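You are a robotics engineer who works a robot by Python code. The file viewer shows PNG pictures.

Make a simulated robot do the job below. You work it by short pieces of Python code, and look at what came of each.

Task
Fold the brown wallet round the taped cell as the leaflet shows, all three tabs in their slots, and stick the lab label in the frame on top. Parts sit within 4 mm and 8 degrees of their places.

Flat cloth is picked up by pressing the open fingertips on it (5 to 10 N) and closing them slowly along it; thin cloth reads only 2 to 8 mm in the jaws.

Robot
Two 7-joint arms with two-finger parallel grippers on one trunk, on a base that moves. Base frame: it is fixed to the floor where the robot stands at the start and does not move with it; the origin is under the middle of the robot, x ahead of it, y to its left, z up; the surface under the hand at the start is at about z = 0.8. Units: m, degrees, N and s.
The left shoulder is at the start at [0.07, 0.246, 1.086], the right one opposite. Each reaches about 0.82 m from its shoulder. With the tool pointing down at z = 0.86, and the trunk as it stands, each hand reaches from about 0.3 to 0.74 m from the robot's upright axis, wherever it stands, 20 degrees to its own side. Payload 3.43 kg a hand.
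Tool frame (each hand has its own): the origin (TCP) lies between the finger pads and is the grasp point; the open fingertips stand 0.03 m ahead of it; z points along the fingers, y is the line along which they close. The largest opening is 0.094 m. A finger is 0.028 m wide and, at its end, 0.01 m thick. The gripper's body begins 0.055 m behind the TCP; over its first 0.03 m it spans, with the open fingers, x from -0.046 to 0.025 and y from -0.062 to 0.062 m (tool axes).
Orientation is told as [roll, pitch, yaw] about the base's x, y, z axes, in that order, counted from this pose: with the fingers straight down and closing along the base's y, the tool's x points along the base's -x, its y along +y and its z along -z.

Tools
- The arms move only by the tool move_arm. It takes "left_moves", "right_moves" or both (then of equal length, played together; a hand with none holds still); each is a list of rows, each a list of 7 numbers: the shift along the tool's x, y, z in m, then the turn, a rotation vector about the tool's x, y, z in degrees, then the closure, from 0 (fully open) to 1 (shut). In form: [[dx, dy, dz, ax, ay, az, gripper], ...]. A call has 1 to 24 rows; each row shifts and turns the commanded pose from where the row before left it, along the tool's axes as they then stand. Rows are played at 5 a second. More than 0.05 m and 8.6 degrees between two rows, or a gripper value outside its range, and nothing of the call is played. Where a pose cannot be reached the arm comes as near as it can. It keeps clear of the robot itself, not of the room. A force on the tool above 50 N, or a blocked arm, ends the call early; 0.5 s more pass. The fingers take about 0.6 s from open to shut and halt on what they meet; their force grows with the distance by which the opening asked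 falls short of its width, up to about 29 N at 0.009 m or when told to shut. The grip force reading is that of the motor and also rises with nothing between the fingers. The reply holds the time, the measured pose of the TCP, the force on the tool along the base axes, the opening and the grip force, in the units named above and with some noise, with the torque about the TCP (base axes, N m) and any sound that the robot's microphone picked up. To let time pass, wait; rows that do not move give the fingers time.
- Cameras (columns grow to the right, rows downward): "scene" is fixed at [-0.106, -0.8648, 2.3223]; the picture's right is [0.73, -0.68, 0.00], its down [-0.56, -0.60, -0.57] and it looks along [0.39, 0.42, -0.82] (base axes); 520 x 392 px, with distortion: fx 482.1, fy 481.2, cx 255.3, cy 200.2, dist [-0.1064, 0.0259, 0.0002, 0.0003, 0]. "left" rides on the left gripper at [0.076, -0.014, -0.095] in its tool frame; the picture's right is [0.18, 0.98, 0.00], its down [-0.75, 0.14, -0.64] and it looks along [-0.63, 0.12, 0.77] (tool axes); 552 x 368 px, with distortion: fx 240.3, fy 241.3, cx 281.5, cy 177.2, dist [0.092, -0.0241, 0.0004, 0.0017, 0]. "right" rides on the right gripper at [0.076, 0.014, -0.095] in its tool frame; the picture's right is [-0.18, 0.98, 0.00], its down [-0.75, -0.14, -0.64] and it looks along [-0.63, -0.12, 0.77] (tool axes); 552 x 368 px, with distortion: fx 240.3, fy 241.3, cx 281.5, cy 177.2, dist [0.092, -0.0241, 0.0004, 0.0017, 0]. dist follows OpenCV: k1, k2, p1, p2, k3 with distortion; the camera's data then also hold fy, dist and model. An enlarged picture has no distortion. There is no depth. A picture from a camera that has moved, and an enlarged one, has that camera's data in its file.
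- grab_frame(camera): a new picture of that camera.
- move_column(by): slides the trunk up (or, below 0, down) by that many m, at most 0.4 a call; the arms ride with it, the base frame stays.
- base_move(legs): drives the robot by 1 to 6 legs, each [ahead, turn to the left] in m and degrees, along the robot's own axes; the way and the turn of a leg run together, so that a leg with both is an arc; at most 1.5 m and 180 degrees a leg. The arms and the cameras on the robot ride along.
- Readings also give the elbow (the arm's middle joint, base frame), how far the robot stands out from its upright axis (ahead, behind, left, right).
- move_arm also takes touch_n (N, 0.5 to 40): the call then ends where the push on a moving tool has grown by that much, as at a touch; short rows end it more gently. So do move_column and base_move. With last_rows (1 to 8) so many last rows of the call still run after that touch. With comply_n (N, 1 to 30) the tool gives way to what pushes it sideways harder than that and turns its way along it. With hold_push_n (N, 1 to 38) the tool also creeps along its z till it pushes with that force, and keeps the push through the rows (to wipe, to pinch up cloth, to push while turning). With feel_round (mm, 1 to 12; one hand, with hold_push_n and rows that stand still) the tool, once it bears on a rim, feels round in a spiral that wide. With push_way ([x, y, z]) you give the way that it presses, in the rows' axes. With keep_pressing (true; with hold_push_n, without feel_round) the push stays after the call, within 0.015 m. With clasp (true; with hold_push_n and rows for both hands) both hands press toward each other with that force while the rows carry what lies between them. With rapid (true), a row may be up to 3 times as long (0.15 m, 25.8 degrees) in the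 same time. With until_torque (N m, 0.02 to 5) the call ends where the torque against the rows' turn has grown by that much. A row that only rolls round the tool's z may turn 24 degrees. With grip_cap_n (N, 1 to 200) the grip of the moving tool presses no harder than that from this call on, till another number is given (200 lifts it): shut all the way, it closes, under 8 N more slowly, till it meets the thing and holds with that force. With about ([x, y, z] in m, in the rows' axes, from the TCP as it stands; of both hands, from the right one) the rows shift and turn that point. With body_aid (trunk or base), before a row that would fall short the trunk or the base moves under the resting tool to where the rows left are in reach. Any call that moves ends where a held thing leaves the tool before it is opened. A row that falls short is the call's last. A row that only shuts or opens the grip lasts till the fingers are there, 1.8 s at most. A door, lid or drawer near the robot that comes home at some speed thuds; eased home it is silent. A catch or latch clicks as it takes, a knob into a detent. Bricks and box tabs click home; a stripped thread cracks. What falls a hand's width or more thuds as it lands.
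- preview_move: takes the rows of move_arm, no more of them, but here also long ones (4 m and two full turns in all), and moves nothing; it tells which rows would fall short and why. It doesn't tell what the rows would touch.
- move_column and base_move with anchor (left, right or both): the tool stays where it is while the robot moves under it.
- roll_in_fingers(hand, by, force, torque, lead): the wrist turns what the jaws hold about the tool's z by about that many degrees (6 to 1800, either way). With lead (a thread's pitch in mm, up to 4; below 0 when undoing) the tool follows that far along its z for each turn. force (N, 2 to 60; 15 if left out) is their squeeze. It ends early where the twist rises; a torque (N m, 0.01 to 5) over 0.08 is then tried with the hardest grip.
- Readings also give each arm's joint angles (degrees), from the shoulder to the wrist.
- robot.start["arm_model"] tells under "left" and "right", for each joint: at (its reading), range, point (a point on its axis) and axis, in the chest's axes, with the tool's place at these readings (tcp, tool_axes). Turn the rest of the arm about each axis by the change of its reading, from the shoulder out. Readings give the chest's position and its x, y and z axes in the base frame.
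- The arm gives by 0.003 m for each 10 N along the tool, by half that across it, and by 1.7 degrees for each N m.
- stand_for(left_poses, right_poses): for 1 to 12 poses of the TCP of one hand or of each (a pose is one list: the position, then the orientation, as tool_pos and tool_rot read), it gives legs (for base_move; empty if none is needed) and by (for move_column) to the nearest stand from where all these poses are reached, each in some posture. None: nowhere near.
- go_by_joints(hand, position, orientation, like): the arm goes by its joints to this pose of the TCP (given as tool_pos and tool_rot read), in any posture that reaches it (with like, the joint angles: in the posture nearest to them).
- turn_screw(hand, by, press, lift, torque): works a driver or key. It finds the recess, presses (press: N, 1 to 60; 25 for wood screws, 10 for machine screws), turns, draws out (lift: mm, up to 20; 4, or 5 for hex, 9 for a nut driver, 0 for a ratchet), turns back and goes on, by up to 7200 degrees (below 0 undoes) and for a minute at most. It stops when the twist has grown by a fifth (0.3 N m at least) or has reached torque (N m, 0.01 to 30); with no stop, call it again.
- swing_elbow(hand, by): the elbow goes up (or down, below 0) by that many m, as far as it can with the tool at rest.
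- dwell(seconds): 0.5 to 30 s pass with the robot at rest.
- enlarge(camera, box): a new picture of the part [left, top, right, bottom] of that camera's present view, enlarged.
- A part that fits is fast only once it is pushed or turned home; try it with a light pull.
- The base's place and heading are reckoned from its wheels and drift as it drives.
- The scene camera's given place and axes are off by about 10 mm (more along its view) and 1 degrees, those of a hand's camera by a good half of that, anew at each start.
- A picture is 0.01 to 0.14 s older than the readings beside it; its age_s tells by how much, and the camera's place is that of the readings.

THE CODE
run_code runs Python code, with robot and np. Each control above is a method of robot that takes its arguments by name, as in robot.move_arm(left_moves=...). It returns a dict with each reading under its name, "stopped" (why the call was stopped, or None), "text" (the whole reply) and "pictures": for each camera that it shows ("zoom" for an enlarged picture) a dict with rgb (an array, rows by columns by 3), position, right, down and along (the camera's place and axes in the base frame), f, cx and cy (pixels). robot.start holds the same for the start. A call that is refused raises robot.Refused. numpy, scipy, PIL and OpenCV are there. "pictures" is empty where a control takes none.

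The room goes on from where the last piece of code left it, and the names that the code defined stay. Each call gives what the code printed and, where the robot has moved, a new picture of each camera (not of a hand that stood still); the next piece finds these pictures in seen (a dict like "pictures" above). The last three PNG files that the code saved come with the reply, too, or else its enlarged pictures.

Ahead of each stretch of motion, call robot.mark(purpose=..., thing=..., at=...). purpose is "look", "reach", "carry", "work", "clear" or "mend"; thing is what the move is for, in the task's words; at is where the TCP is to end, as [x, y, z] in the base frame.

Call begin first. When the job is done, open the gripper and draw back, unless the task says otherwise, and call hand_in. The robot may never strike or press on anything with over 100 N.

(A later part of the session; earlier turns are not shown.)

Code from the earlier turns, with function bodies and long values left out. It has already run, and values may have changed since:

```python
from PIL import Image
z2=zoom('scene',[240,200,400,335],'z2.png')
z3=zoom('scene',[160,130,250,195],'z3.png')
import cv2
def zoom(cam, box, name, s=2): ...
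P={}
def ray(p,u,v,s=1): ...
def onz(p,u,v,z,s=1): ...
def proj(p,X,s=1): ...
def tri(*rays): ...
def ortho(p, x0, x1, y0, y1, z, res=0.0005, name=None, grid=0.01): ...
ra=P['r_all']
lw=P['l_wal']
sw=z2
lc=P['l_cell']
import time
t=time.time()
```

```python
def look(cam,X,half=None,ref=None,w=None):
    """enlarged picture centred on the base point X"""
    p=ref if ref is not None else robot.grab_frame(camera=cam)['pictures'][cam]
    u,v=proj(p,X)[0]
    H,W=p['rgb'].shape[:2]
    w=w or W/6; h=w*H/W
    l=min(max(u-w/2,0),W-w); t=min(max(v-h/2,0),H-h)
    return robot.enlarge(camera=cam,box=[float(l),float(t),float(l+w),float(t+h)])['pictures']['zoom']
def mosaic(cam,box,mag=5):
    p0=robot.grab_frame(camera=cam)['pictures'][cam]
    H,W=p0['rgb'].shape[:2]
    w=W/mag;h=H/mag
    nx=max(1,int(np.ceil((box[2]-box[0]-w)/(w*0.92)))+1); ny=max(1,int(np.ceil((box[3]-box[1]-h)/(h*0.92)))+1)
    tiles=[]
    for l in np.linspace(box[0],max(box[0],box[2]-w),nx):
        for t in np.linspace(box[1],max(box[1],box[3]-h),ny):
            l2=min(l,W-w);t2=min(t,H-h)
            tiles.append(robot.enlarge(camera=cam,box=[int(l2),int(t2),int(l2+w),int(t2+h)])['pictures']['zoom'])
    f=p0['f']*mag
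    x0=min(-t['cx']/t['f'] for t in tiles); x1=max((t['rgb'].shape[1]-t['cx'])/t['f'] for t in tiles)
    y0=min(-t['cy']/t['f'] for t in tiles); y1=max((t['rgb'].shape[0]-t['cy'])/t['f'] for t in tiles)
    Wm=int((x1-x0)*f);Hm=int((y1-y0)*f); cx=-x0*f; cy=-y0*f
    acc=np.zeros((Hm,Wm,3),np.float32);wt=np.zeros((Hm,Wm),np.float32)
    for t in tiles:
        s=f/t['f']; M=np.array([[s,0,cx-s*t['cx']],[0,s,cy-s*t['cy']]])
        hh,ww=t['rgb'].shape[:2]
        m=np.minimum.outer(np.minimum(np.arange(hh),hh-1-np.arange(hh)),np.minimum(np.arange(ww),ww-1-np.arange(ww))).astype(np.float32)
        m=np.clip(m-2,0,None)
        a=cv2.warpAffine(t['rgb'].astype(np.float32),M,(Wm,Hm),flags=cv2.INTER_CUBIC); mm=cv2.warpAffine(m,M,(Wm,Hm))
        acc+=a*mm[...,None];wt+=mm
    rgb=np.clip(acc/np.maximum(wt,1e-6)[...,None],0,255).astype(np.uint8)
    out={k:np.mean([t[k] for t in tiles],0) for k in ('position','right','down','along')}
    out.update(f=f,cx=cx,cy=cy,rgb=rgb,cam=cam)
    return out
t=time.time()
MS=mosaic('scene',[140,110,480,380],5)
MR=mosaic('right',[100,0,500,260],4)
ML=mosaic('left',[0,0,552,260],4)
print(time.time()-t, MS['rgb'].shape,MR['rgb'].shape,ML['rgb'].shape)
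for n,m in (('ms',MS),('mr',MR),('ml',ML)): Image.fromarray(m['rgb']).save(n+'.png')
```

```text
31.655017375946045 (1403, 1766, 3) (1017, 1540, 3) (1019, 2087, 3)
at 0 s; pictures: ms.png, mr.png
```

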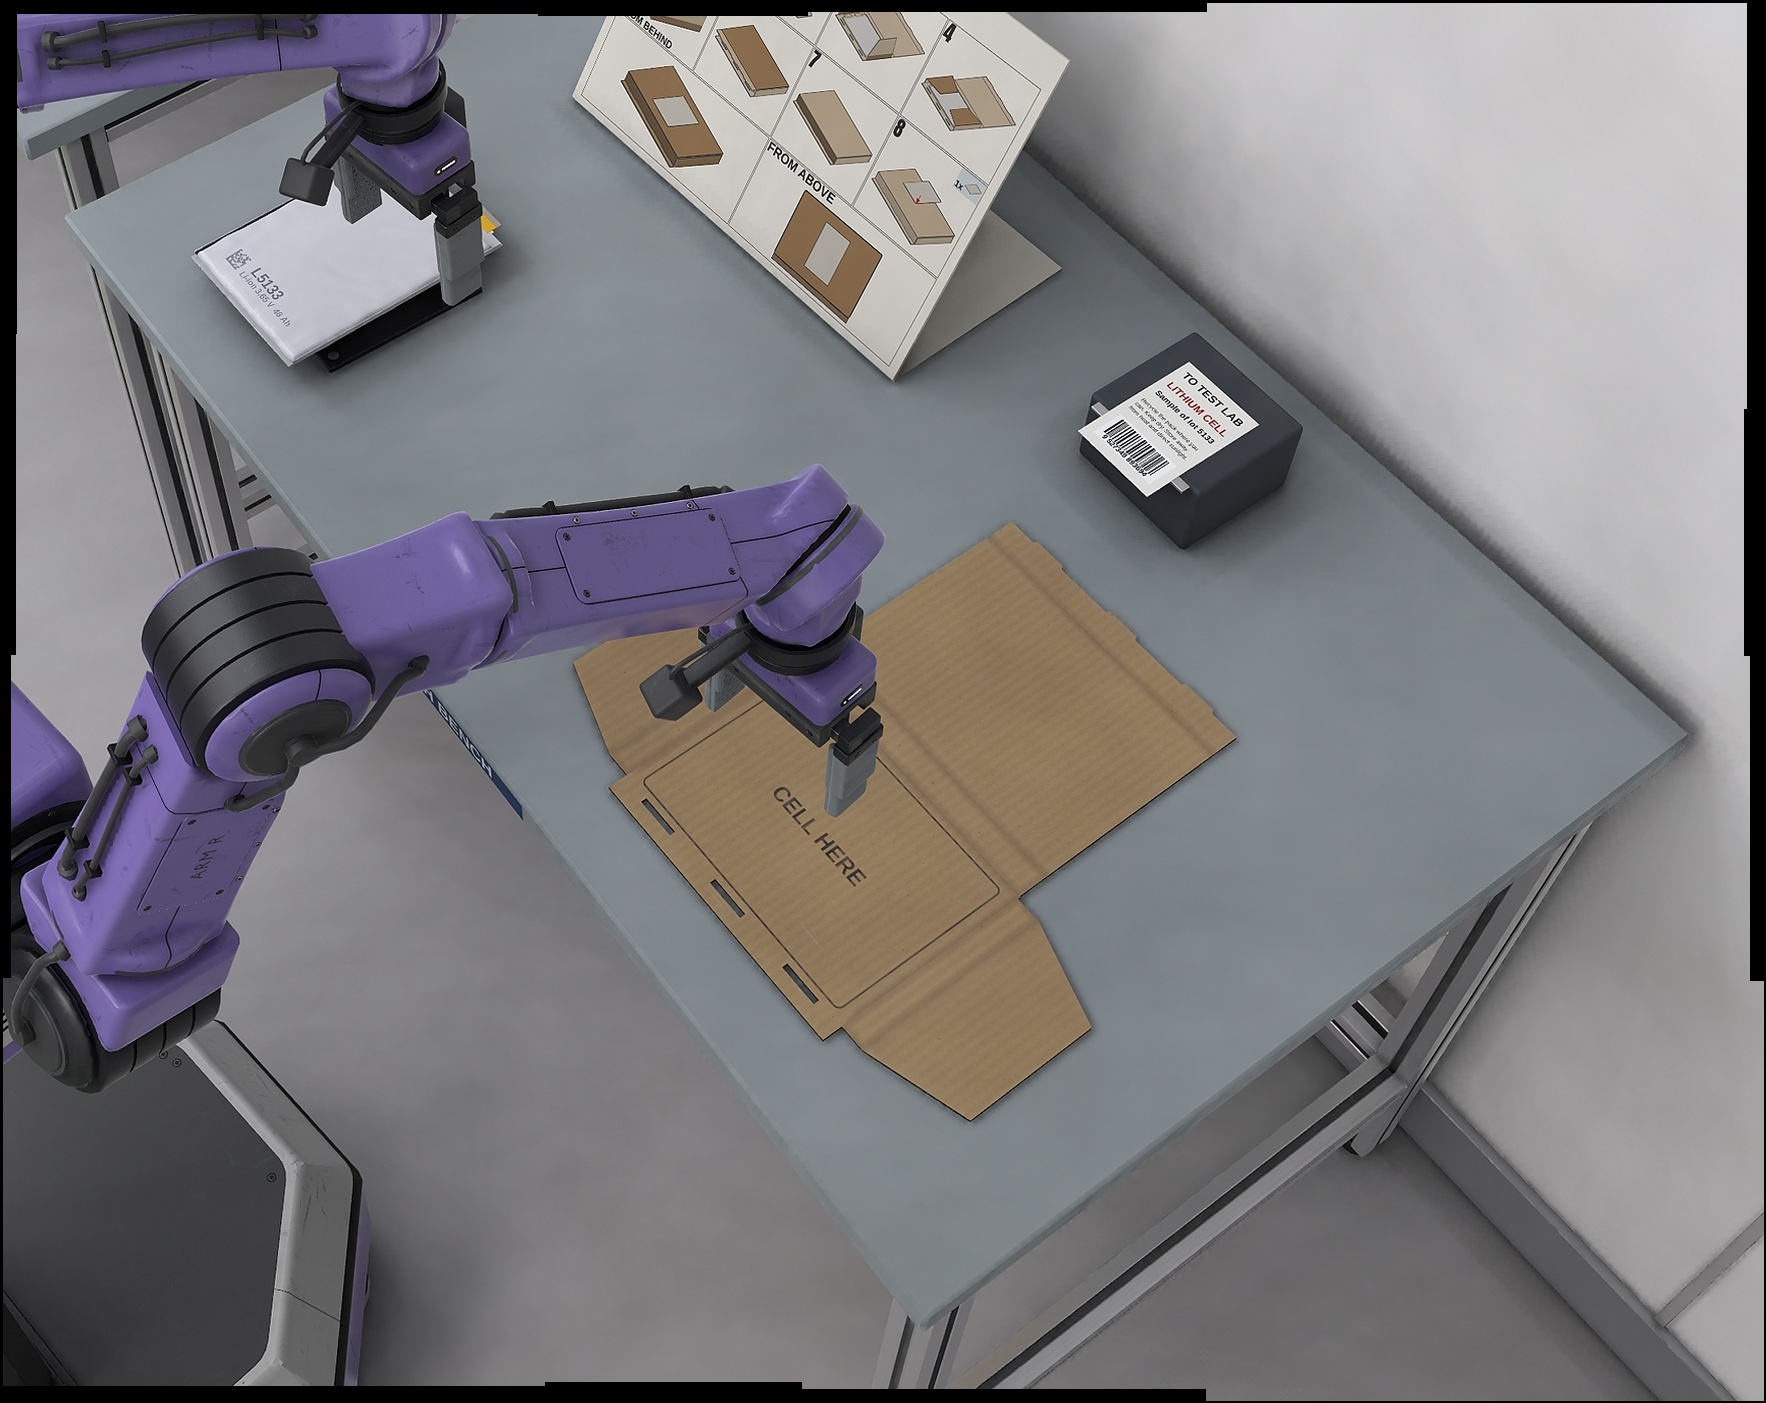

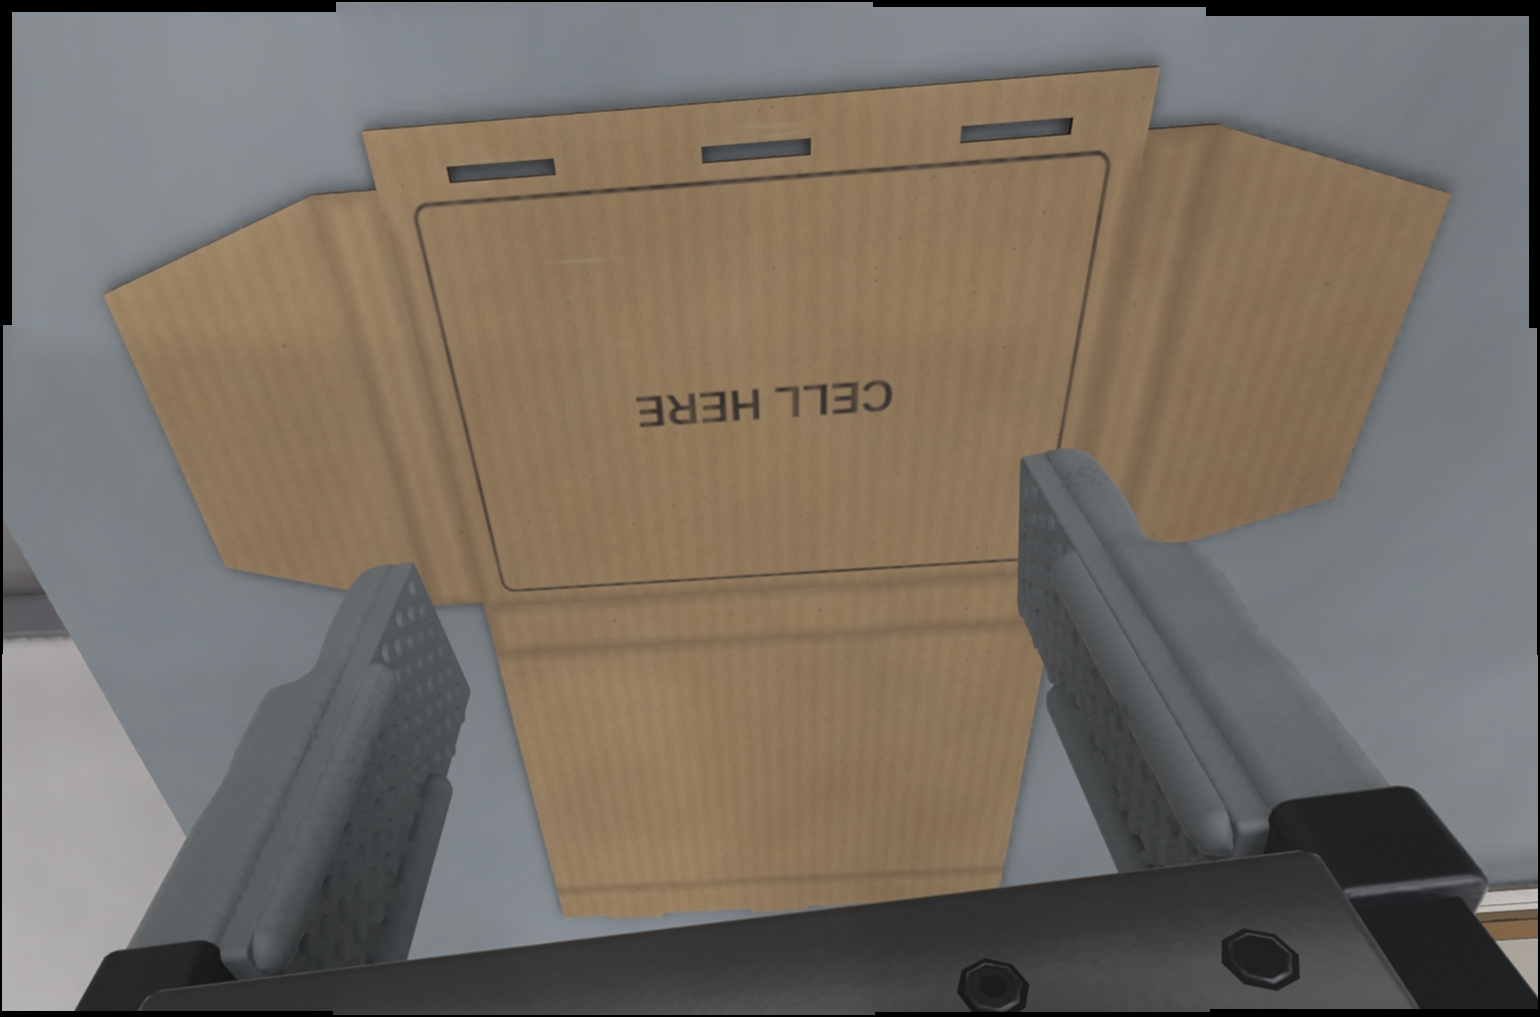

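```python
Image.fromarray(ML['rgb'][:,:1000]).save('a.png');Image.fromarray(ML['rgb'][:,1000:]).save('b.png')
```

```text
at 0 s; pictures: a.png, b.png
```

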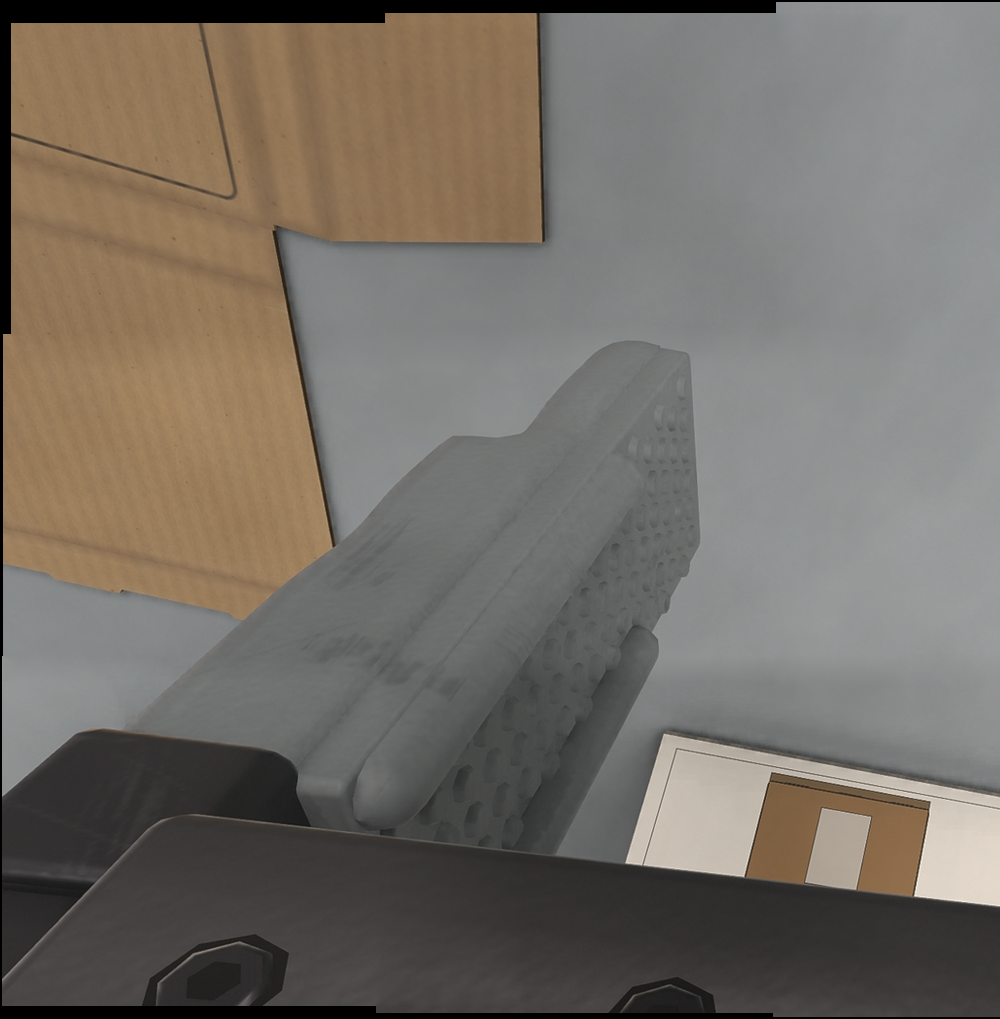

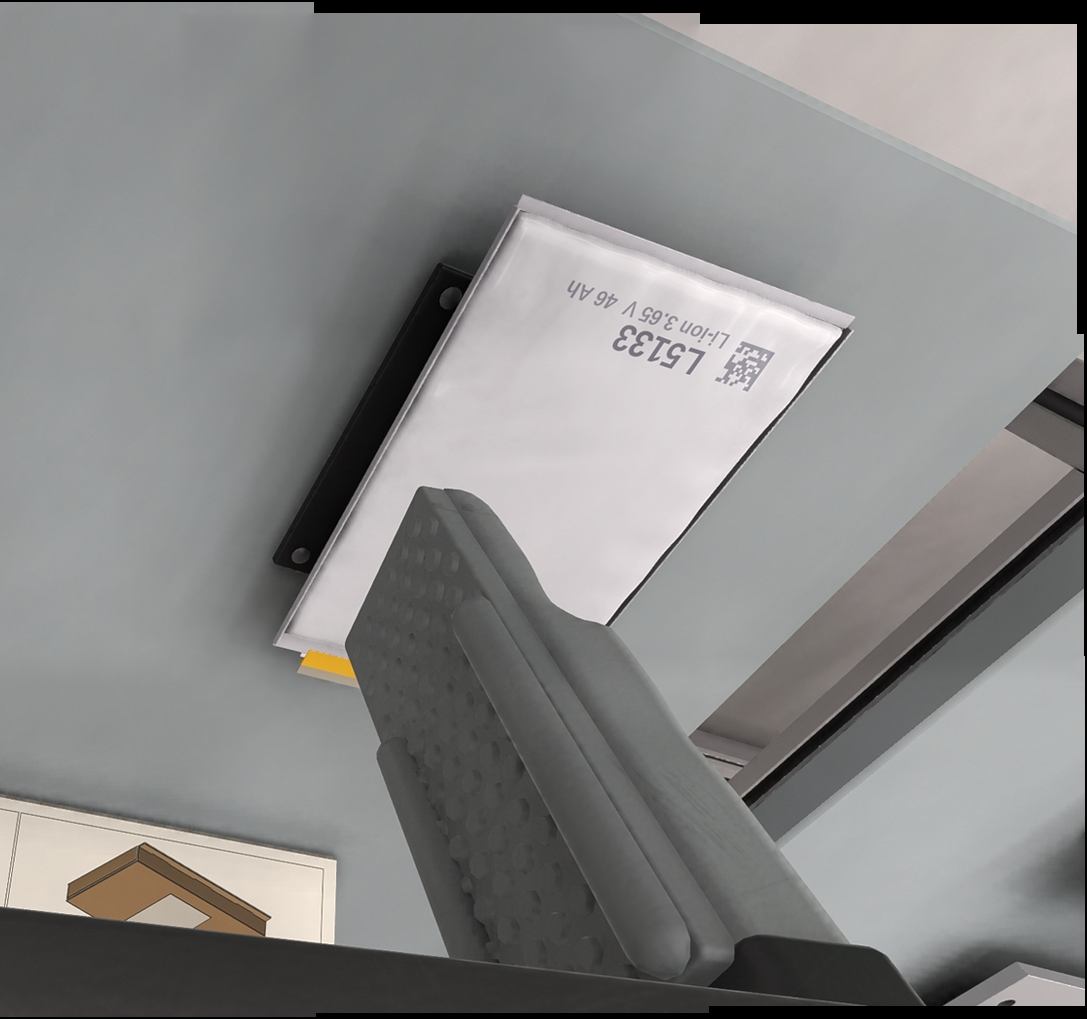

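```python
from scipy.spatial.transform import Rotation as Rot
from scipy.optimize import least_squares
R0=np.diag([-1.,1,-1])
def rpy2R(r): return Rot.from_euler('xyz',r,degrees=True).as_matrix()@R0
def R2rpy(R): return Rot.from_matrix(R@R0.T).as_euler('xyz',degrees=True)
CAL={'scene':np.zeros(6),'left':np.zeros(6),'right':np.zeros(6)}
def cor(p,cam=None,c=None):
    cam=cam or p['cam']
    c=CAL[cam] if c is None else c
    A=np.stack([p['right'],p['down'],p['along']],1)
    q=dict(p); q['position']=np.array(p['position'])+A@c[:3]
    B=A@Rot.from_rotvec(c[3:]).as_matrix()
    q['right'],q['down'],q['along']=B.T
    return q
CAMT={'left':np.array([0.076,-0.014,-0.095]),'right':np.array([0.076,0.014,-0.095])}
st0=robot.start
OBS=[]  # (pic, name, u, v)
def add(name,*pv):
    for p,u,v in pv: OBS.append((p,name,u,v))
add('w_fl',(MS,610,789),(MR,1160,67)); add('w_fr',(MS,823,1039),(MR,361,132))
add('w_rn',(MS,843,1026.5),(MR,376,190.5)); add('rf_wf',(MS,863,1049),(MR,312,195))
add('rf_tf',(MS,971,1119),(MR,104,295)); add('rf_tb',(MS,1091,1026),(MR,225,567))
add('w_br',(MS,1019,898),(MR,484,603)); add('lid_r',(MS,1236,738),(MR,564,917))
add('lf_tf',(MS,573,662),(MR,1450,194)); add('lf_wf',(MS,608,754),(MR,1219,124.5))
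add('w_ln',(MS,626,776),(MR,1149,129.5)); add('lf_tb',(MR,1336,496),(ML,542,242))
add('w_s1',(MS,649,799),(MR,1071,134)); add('w_s3',(MS,818,999),(MR,450,183))
add('leaf_r',(MS,893,378),(ML,665,734)); add('leaf_l',(MS,572,96),(ML,1336,860))
add('c_nr',(MS,291,366),(ML,1523,195)); add('c_nl',(MS,191,258),(ML,1854,317)); add('c_fr',(MS,502,243),(ML,1273,644))
add('p_bolt',(MS,333,355),(ML,1451,297)); add('p_nr',(MS,330,369),(ML,1440,264)); add('p_fr',(MS,483,288),(ML,1274,560))
add('c_tab',(MS,501,228),(ML,1297,672))
add('tab2l',(MS,1111,612),(ML,120,594))
# points fixed on the tools: (pic, hand pose, signs, u, v)
TL0=(np.array(st0['left_tool_pos']),rpy2R(st0['left_tool_rot'])); TR0=(np.array(st0['right_tool_pos']),rpy2R(st0['right_tool_rot']))
TOBS=[(MR,TR0,(1,-1),412,563),(MR,TR0,(-1,-1),470,690),(MR,TR0,(1,1),1021,459),(MR,TR0,(-1,1),1019,610),
      (ML,TL0,(1,-1),689,353),(ML,TL0,(-1,-1),700,546),(ML,TL0,(1,1),1421,487),(ML,TL0,(-1,1),1345,643),
      (MS,TL0,(1,1),353,223),(MS,TL0,(-1,1),382,205),(MS,TR0,(1,1),715,711)]
for p,T,s,u,v in TOBS:
    print(p['cam'],s,proj(p,T[0]+T[1]@np.array([s[0]*0.013,s[1]*0.047,0.03]))[0],u,v)
print(MR['f'],ML['f'],MR['cx'],MR['cy'],ML['cx'],ML['cy'])
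```

```text
right (1, -1) [371.5299 524.2689] 412 563
right (-1, -1) [434.6787 659.586 ] 470 690
right (1, 1) [1018.5115  413.8522] 1021 459
right (-1, 1) [1014.6826  571.6094] 1019 610
left (1, -1) [753.7831 413.0342] 689 353
left (-1, -1) [757.6593 570.4525] 700 546
left (1, 1) [1398.031   521.4451] 1421 487
left (-1, 1) [1335.4419  656.6084] 1345 643
scene (1, 1) [318.0233 147.9096] 353 223
scene (-1, 1) [347.1881 128.8195] 382 205
scene (1, 1) [678.1883 643.9252] 715 711
961.2 961.2 703.9528078518669 688.3527272727273 1066.518723994452 689.6206713057716
at 0 s; pictures: none, as the robot has not moved
```

```python
MR2=mosaic('right',[0,80,552,368],2.5); ML2=mosaic('left',[0,80,552,368],2.5)
Image.fromarray(MR2['rgb']).save('a.png');Image.fromarray(ML2['rgb']).save('b.png')
```

```text
at 0 s; pictures: a.png, b.png
```

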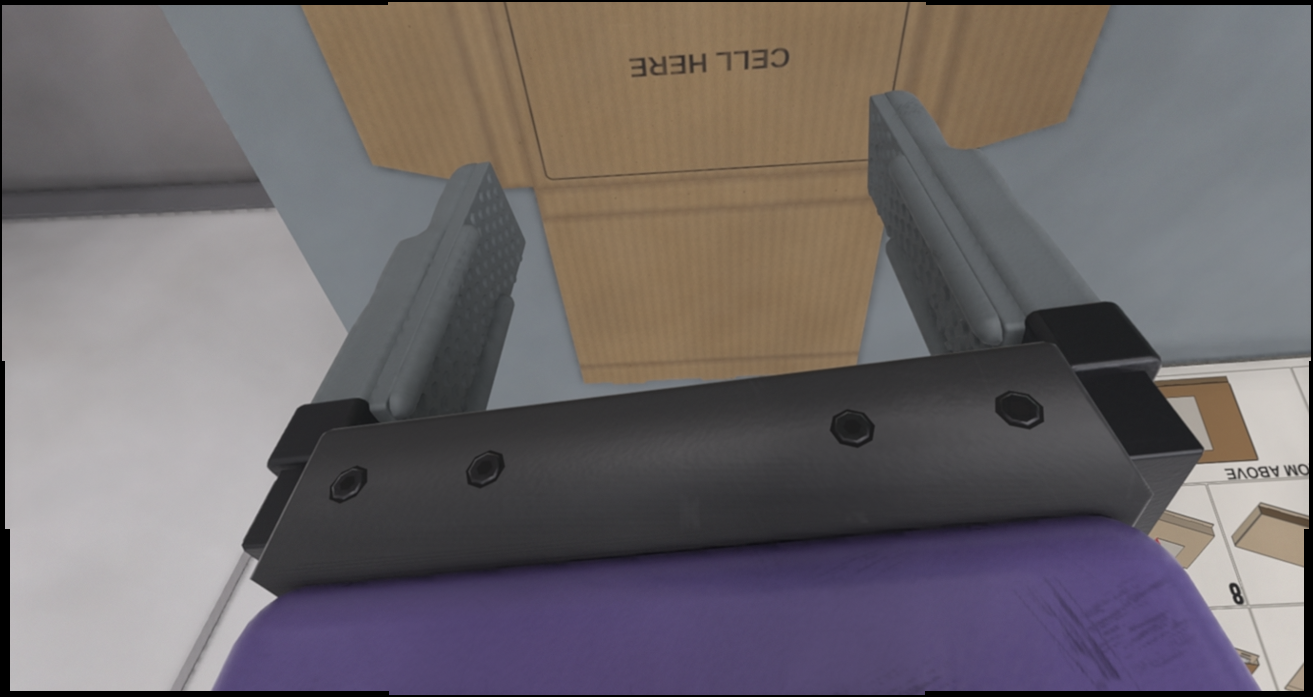

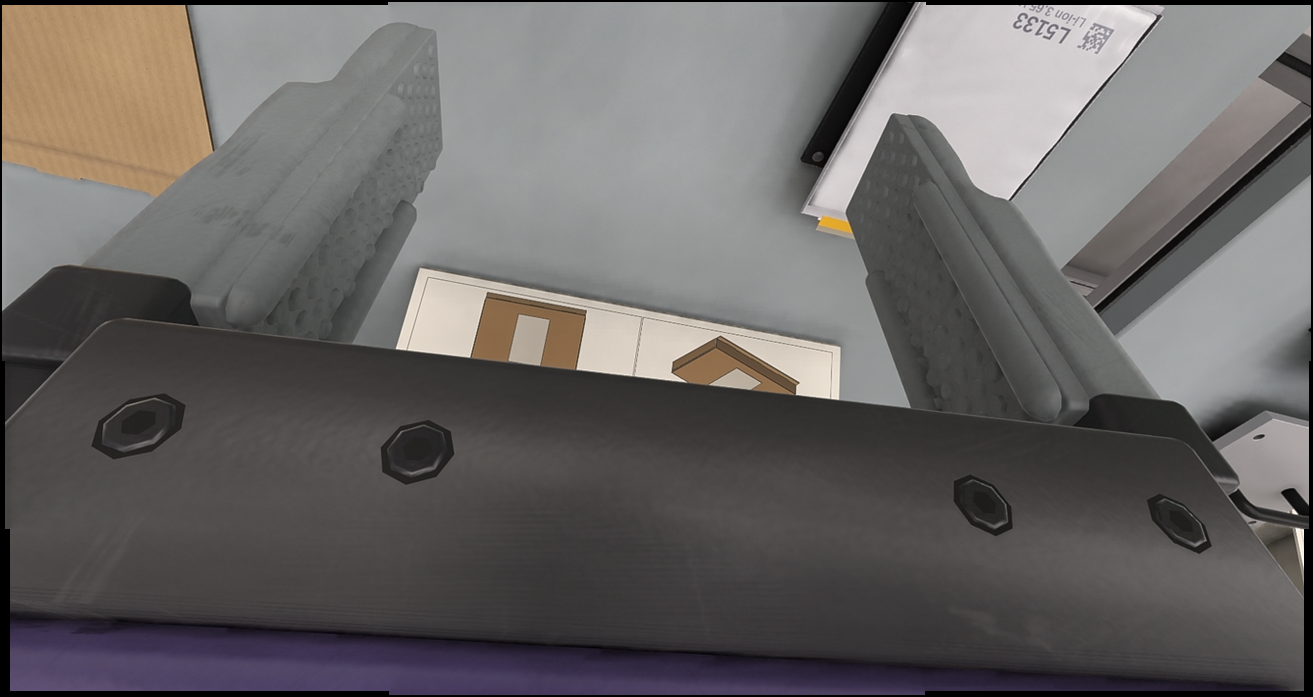

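```python
TOBS=[]
def addt(p,T,name,sy,u,v,w=1): TOBS.append((p,T,name,sy,u,v,w))
def toolT(p):
    # tool pose as implied by the given (nominal) camera pose of this picture
    h=p['cam']; T=TL0 if h=='left' else TR0
    A=np.stack([p['right'],p['down'],p['along']],1)
    R=A@CAMA[h].T
    return (np.array(p['position'])-R@CAMT[h],R)
def mkA(s):
    al=np.array([-0.6311,s*0.1186,0.7665]); al/=np.linalg.norm(al)
    r=np.array([s*0.1832,0.983,0.0]); r-=al*(al@r); r/=np.linalg.norm(r)
    return np.stack([r,np.cross(al,r),al],1)
CAMA={'left':mkA(1),'right':mkA(-1)}
for m in (ML,ML2,MR,MR2): 
    T=toolT(m); print(T[0],R2rpy(T[1]))
for nm,sy,u,v in (('tipn',-1,412,563),('tipf',-1,470,690),('tipn',1,1021,459),('tipf',1,1019,610)): addt(MR,toolT(MR),nm,sy,u,v,0.5 if nm=='tipn' else 0.25)
for nm,sy,u,v in (('tipn',-1,689,353),('tipf',-1,700,546),('tipn',1,1421,487),('tipf',1,1345,643)): addt(ML,toolT(ML),nm,sy,u,v,0.5 if nm=='tipn' else 0.25)
for nm,sy,u,v in (('so',-1,348,483.5),('so',1,1019.5,409),('si',-1,485,468.5),('si',1,852.5,427.5)): addt(MR2,toolT(MR2),nm,sy,u,v)
for nm,sy,u,v in (('so',-1,138,426),('so',1,1179,523.5),('si',-1,417.5,452),('si',1,983,505)): addt(ML2,toolT(ML2),nm,sy,u,v)
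addt(MS,toolT(ML),'tipn',1,353,223,0.7);addt(MS,toolT(ML),'tipf',1,382,205,0.5);addt(MS,toolT(MR),'tipn',1,715,711,0.7)
TP={'tipn':np.array([0.013,0.047,0.03]),'tipf':np.array([-0.013,0.047,0.03]),'so':np.array([0.02,0.04,-0.06]),'si':np.array([0.02,0.02,-0.06])}
PTS={}
FLAT=['w_fl','w_fr','w_rn','w_br','w_ln','w_s1','w_s3']
EXTRA=[]
def BA(verbose=True):
    names=sorted({o[1] for o in OBS}); tn=sorted(TP)
    for n in names:
        if n not in PTS:
            o=[o for o in OBS if o[1]==n][-1]; PTS[n]=onz(cor(o[0]),o[2],o[3],0.81)
    cams=['scene','left','right']
    x0=np.concatenate([CAL[c] for c in cams]+[PTS[n] for n in names]+[TP[n] for n in tn])
    def unpack(x):
        C={c:x[6*i:6*i+6] for i,c in enumerate(cams)}
        Q={n:x[18+3*i:21+3*i] for i,n in enumerate(names)}
        k=18+3*len(names)
        T={n:x[k+3*i:k+3+3*i] for i,n in enumerate(tn)}
        return C,Q,T
    def res(x,lab=False):
        C,Q,T=unpack(x); r=[];L=[];cache={}
        def cp(p):
            if id(p) not in cache: cache[id(p)]=cor(p,c=C[p['cam']])
            return cache[id(p)]
        for p,n,u,v in OBS:
            r.append((proj(cp(p),Q[n])[0]-[u,v])*p.get('w',1));L.append((p['cam'],n))
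        for p,TT,n,sy,u,v,w in TOBS:
            r.append(w*(proj(cp(p),TT[0]+TT[1]@(T[n]*[1,sy,1]))[0]-[u,v]));L.append((p['cam'],n,sy))
        for c in cams:
            s=1 if c=='scene' else 0.6
            r.append(C[c]/(s*np.array([0.01,0.01,0.03,0.02,0.02,0.02])));L.append(c)
        r.append(np.array([(T['tipn'][0]+T['tipf'][0])/0.0003,(T['tipn'][1]-T['tipf'][1])/0.0002,(T['tipn'][2]-T['tipf'][2])/0.0005,(T['tipn'][1]-0.0475)/0.001,(T['tipn'][2]-0.0298)/0.0007,(T['tipn'][0]-0.0125)/0.002]));L.append('tips')
        zs=np.array([Q[n][2] for n in FLAT]); r.append((zs-zs.mean())/0.0003);L.append('flat')
        r.append(np.array([(Q['leaf_r'][2]-Q['leaf_l'][2])/0.001,(Q['leaf_r'][2]-zs.mean()-0.001)/0.002,(Q['p_nr'][2]-Q['p_fr'][2])/0.001,(Q['p_nr'][2]-zs.mean()-0.002)/0.003,(Q['c_nr'][2]-Q['c_nl'][2])/0.0005,(zs.mean()-0.802)/0.01]));L.append('lev')
        for f in EXTRA: r.append(np.atleast_1d(f(Q,T)));L.append('extra')
        if lab: return list(zip(L,r))
        return np.concatenate(r)
    s=least_squares(res,x0,x_scale=0.01,loss='soft_l1',f_scale=2)
    C,Q,T=unpack(s.x); CAL.update(C);PTS.update(Q);TP.update(T)
    sd=np.sqrt(np.diag(np.linalg.pinv(s.jac.T@s.jac))); Cs,Qs,Ts=unpack(sd)
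    if verbose:
        for l,r in res(s.x,True):
            if np.abs(r).max()>1.5: print('res',l,r)
        for c in cams: print(c,C[c][:3]*1000,np.degrees(C[c][3:]),'sd',Cs[c][:3]*1000,np.degrees(Cs[c][3:]))
        for n in names: print(n,Q[n],(Qs[n]*1000).round(1))
        for n in tn: print(n,T[n])
BA()
```

```text
[0.5411 0.0433 1.1244] [ 0.0707 -0.0084 -0.0809]
[0.5411 0.0433 1.1244] [ 0.0707 -0.0084 -0.0809]
[ 0.4834 -0.3717  1.0365] [ 0.0036  0.0142 -0.0011]
[ 0.4834 -0.3717  1.0365] [ 0.0036  0.0142 -0.0011]
res ('scene', 'w_fl') [-0.049  -1.6946]
res ('scene', 'w_ln') [ 1.5971 -1.0529]
res ('scene', 'w_s1') [-1.7528 -0.5997]
res ('scene', 'c_nr') [-1.8493  0.2698]
res ('scene', 'c_tab') [ 0.3429 -3.0187]
res scene [-0.0683  0.5397 -0.1038  1.6366 -0.7175  0.5751]
scene [-0.6828  5.3972 -3.1138] [ 1.8754 -0.8222  0.659 ] sd [5.3168 5.3736 3.831 ] [0.1894 0.1883 0.1145]
left [ 0.0385  2.7389 14.6338] [ 0.0139  0.6384 -0.1186] sd [0.3023 0.8173 2.171 ] [0.223  0.1277 0.0703]
right [ -2.9547  -2.9711 -10.4919] [0.4614 0.1426 0.3791] sd [0.2822 0.8728 2.5661] [0.2578 0.1228 0.0793]
c_fr [0.736  0.1882 0.8369] [3.1 2.1 4.4]
c_nl [0.5441 0.3616 0.8313] [1.8 2.5 3.7]
c_nr [0.5288 0.2127 0.8314] [1.7 1.6 3.7]
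c_tab [0.7519 0.2068 0.8336] [3.4 2.4 4.8]
leaf_l [0.9179 0.2992 0.805 ] [3.1 2.2 3.3]
leaf_r [ 0.8836 -0.1184  0.8048] [2.7 1.1 3.1]
lf_tb [ 0.6223 -0.1484  0.8014] [1.9 0.6 2.7]
lf_tf [ 0.5169 -0.1332  0.7962] [2.6 3.2 5.8]
lf_wf [ 0.4831 -0.2082  0.7925] [2.6 3.2 8. ]
lid_r [ 0.8157 -0.5163  0.8041] [3.  1.2 3.8]
p_bolt [0.5724 0.2138 0.8079] [2.  2.  4.6]
p_fr [0.7082 0.1848 0.8053] [2.5 1.5 3.6]
p_nr [0.5619 0.205  0.8054] [1.8 1.4 3.5]
rf_tb [ 0.5682 -0.5874  0.8043] [2.1 1.3 3.2]
rf_tf [ 0.4622 -0.5748  0.8028] [1.8 1.2 3.1]
rf_wf [ 0.4469 -0.4929  0.8023] [1.8 0.9 3.2]
tab2l [ 0.8378 -0.3831  0.801 ] [2.6 1.3 3.1]
w_br [ 0.6064 -0.4912  0.8023] [2.2 1.  3.1]
w_fl [ 0.4617 -0.2322  0.8024] [1.7 0.7 3.1]
w_fr [ 0.4332 -0.4703  0.8024] [1.7 0.8 3. ]
w_ln [ 0.4778 -0.2336  0.8024] [1.7 0.7 3.1]
w_rn [ 0.4494 -0.4725  0.8023] [1.7 0.8 3. ]
w_s1 [ 0.4747 -0.2572  0.8024] [1.7 0.6 3.1]
w_s3 [ 0.4517 -0.4485  0.8025] [1.7 0.8 3.1]
si [ 0.0233  0.0218 -0.0625]
so [ 0.0234  0.0398 -0.0625]
tipf [-0.0135  0.0474  0.0298]
tipn [0.0135 0.0474 0.0298]
at 0 s; pictures: none, as the robot has not moved
```

```python
def orthoF(p,O,ang,u0,u1,v0,v1,z,res=0.0005,name=None,grid=0.01,lines=False):
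    # frame: origin O, u = x axis turned by ang (deg), v = y axis turned; picture up=+u, left=+v
    c,s=np.cos(np.radians(ang)),np.sin(np.radians(ang))
    us=np.arange(u1,u0,-res); vs=np.arange(v1,v0,-res)
    V,U=np.meshgrid(vs,us)
    X=O[0]+c*U-s*V;Y=O[1]+s*U+c*V
    uv=proj(p,np.stack([X.ravel(),Y.ravel(),np.full(X.size,z)],-1)).astype(np.float32)
    im=cv2.remap(p['rgb'],uv[:,0].reshape(X.shape),uv[:,1].reshape(X.shape),cv2.INTER_CUBIC)
    out=im.copy()
    for x in np.arange(np.ceil(u0/grid)*grid,u1,grid):
        r=int(round((u1-x)/res)); big=abs(x/grid/5-round(x/grid/5))<1e-3
        cv2.line(out,(0,r),(12 if big else 5,r),(255,255,0),1)
        if big: cv2.putText(out,'%.3f'%x,(14,r+4),0,0.4,(255,255,0),1)
    for y in np.arange(np.ceil(v0/grid)*grid,v1,grid):
        cc=int(round((v1-y)/res)); big=abs(y/grid/5-round(y/grid/5))<1e-3
        cv2.line(out,(cc,0),(cc,12 if big else 5),(255,255,0),1)
        if big: cv2.putText(out,'%.3f'%y,(cc-18,24),0,0.4,(255,255,0),1)
    if name: Image.fromarray(out).save(name)
    return out
WO=(PTS['w_fl']+PTS['w_fr'])/2; d=PTS['w_fl']-PTS['w_fr']; WA=-np.degrees(np.arctan2(d[0],d[1])); print(WO,WA)
def toW(X,O=None,A=None):
    O=WO if O is None else O; A=WA if A is None else A
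    v=Rot.from_euler('z',-A,degrees=True).apply(np.array(X)-[O[0],O[1],0]); return v
def frW(U,O=None,A=None):
    O=WO if O is None else O; A=WA if A is None else A
    return Rot.from_euler('z',A,degrees=True).apply(np.array(U,float))+[O[0],O[1],0]
for n in PTS: print(n,toW(PTS[n]))
orthoF(cor(MS),WO,WA,-0.1,0.68,-0.36,0.85,0.802,0.0009,'a.png');
orthoF(cor(MR),WO,WA,-0.02,0.40,-0.25,0.25,0.8024,0.0004,'b.png');
orthoF(cor(ML),WO,WA,-0.03,0.28,0.53,0.76,0.8314,0.0003,'c.png');
```

```text
[ 0.4474 -0.3512  0.8024] -6.816644812505182
c_fr [0.2225 0.5699 0.8369]
c_nl [0.0114 0.7193 0.8313]
c_nr [0.0138 0.5696 0.8314]
c_tab [0.2361 0.5902 0.8336]
leaf_l [0.3899 0.7017 0.805 ]
leaf_r [0.4055 0.283  0.8048]
lf_tb [0.1495 0.2221 0.8014]
lf_tf [0.0431 0.2247 0.7962]
lf_wf [0.0184 0.1463 0.7925]
lid_r [ 0.3852 -0.1202  0.8041]
p_bolt [0.0571 0.5759 0.8079]
p_fr [0.1953 0.5632 0.8053]
p_nr [0.0476 0.5659 0.8054]
rf_tb [ 0.148  -0.2201  0.8043]
rf_tf [ 0.0412 -0.2203  0.8028]
rf_wf [ 0.0162 -0.1408  0.8023]
tab2l [0.3914 0.0147 0.801 ]
w_br [ 0.1744 -0.1201  0.8023]
w_fl [0.     0.1199 0.8024]
w_fr [ 0.     -0.1199  0.8024]
w_ln [0.0162 0.1204 0.8024]
w_rn [ 0.0163 -0.1202  0.8023]
w_s1 [0.0159 0.0966 0.8024]
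w_s3 [ 0.0158 -0.0961  0.8025]
at 0 s; pictures: a.png, b.png, c.png
```

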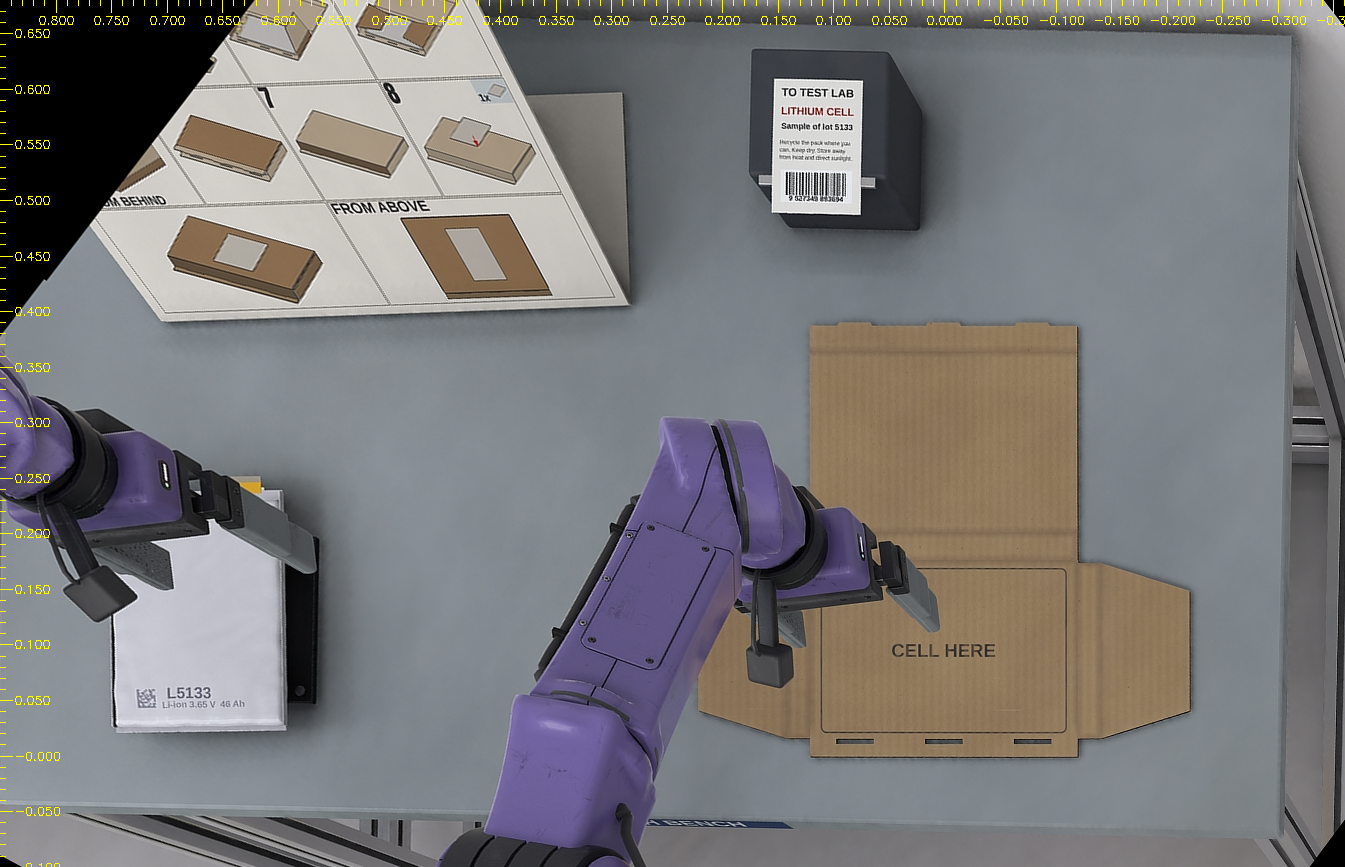

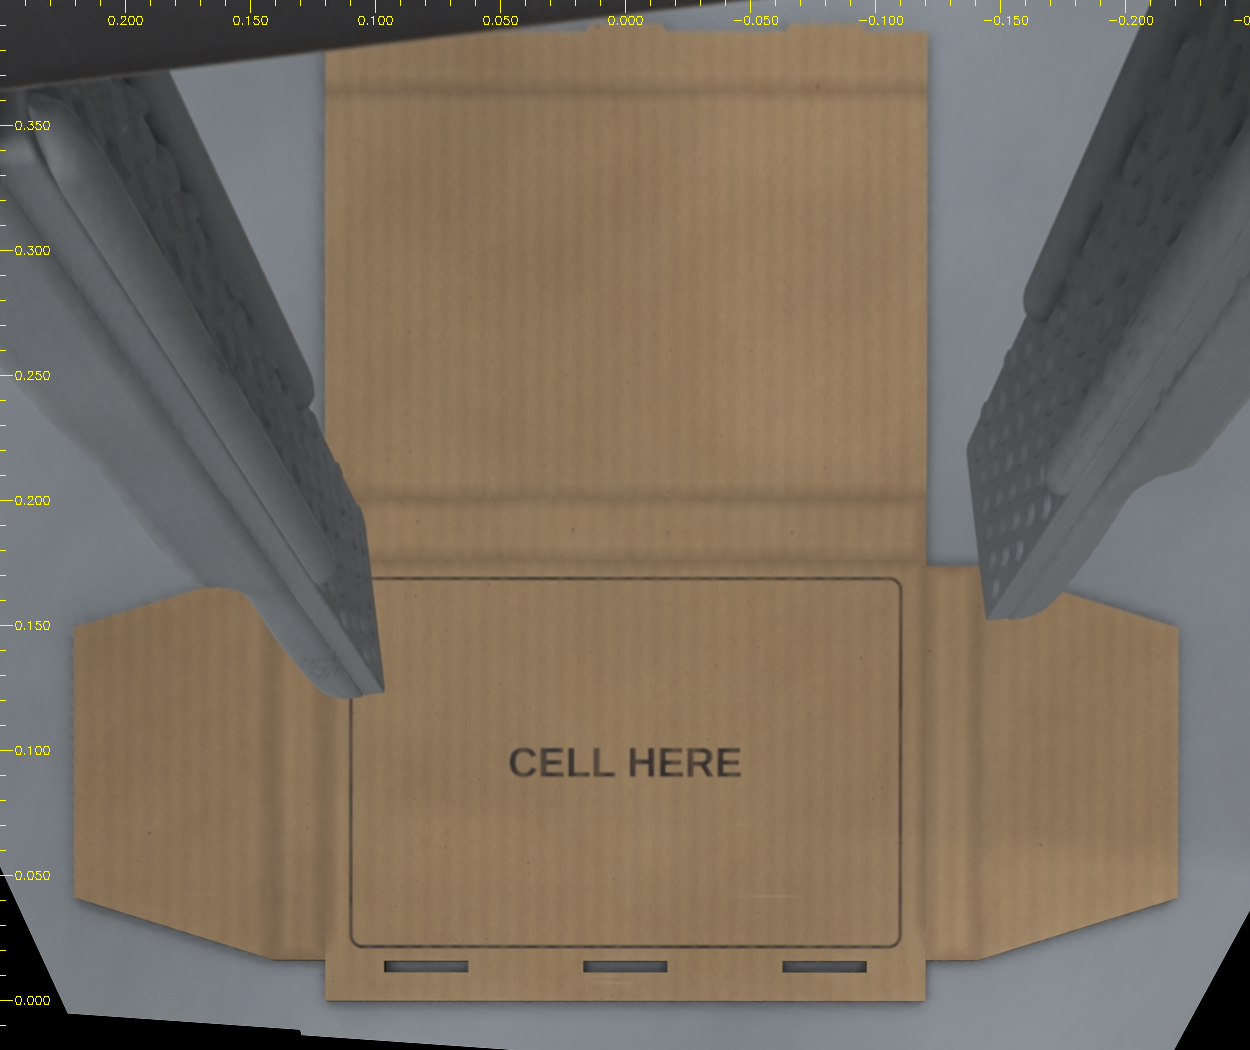

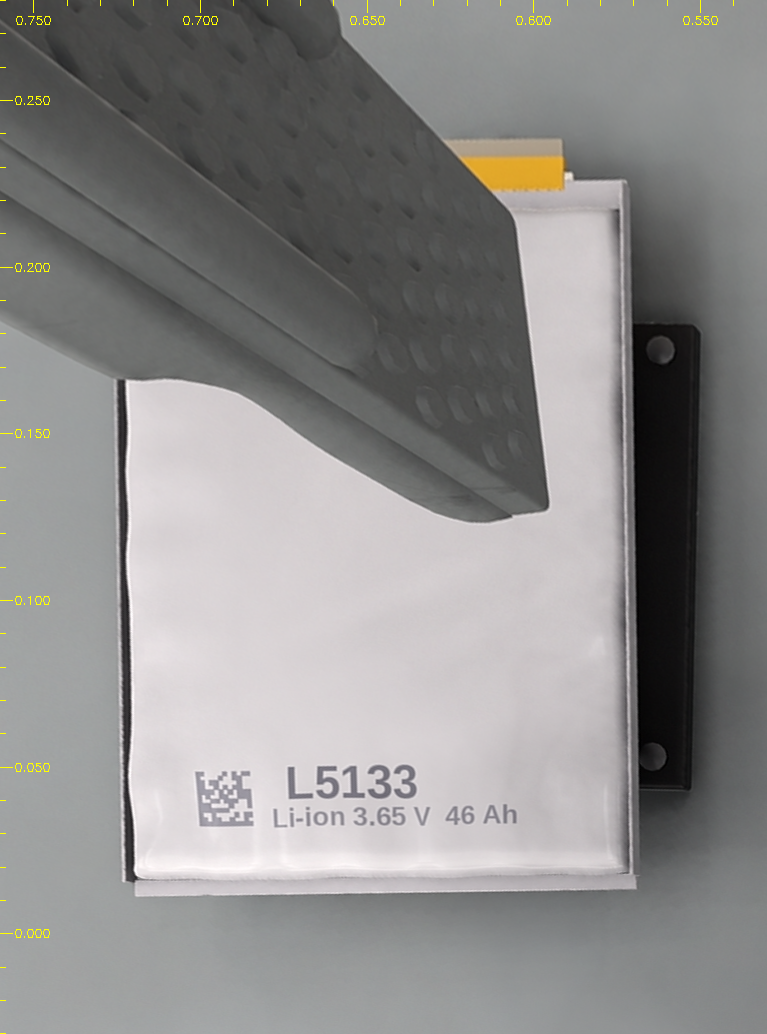

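```python
def avgzoom(cam,box,n=4):
    ps=[robot.enlarge(camera=cam,box=box)['pictures']['zoom'] for i in range(n)]
    p=dict(ps[0]); p['fl']=np.mean([q['rgb'] for q in ps],0); p['rgb']=p['fl'].round().astype(np.uint8); p['cam']=cam
    return p
def save(p,name,s=2,gamma=1):
    a=p.get('fl',p['rgb']).astype(float)
    a=(255*(a/255)**gamma).clip(0,255).astype(np.uint8)
    im=Image.fromarray(a); im.resize((int(im.width*s),int(im.height*s)),Image.BICUBIC).save(name)
A1=avgzoom('scene',[190,150,246,190],6); save(A1,'a.png',2.5,0.45)
A2=avgzoom('left',[325,40,425,180],6); save(A2,'b.png',2.5,0.45)
A3=avgzoom('scene',[170,150,215,186],4); save(A3,'c.png',2.5,1)
```

```text
at 0 s; pictures: a.png, b.png, c.png
```

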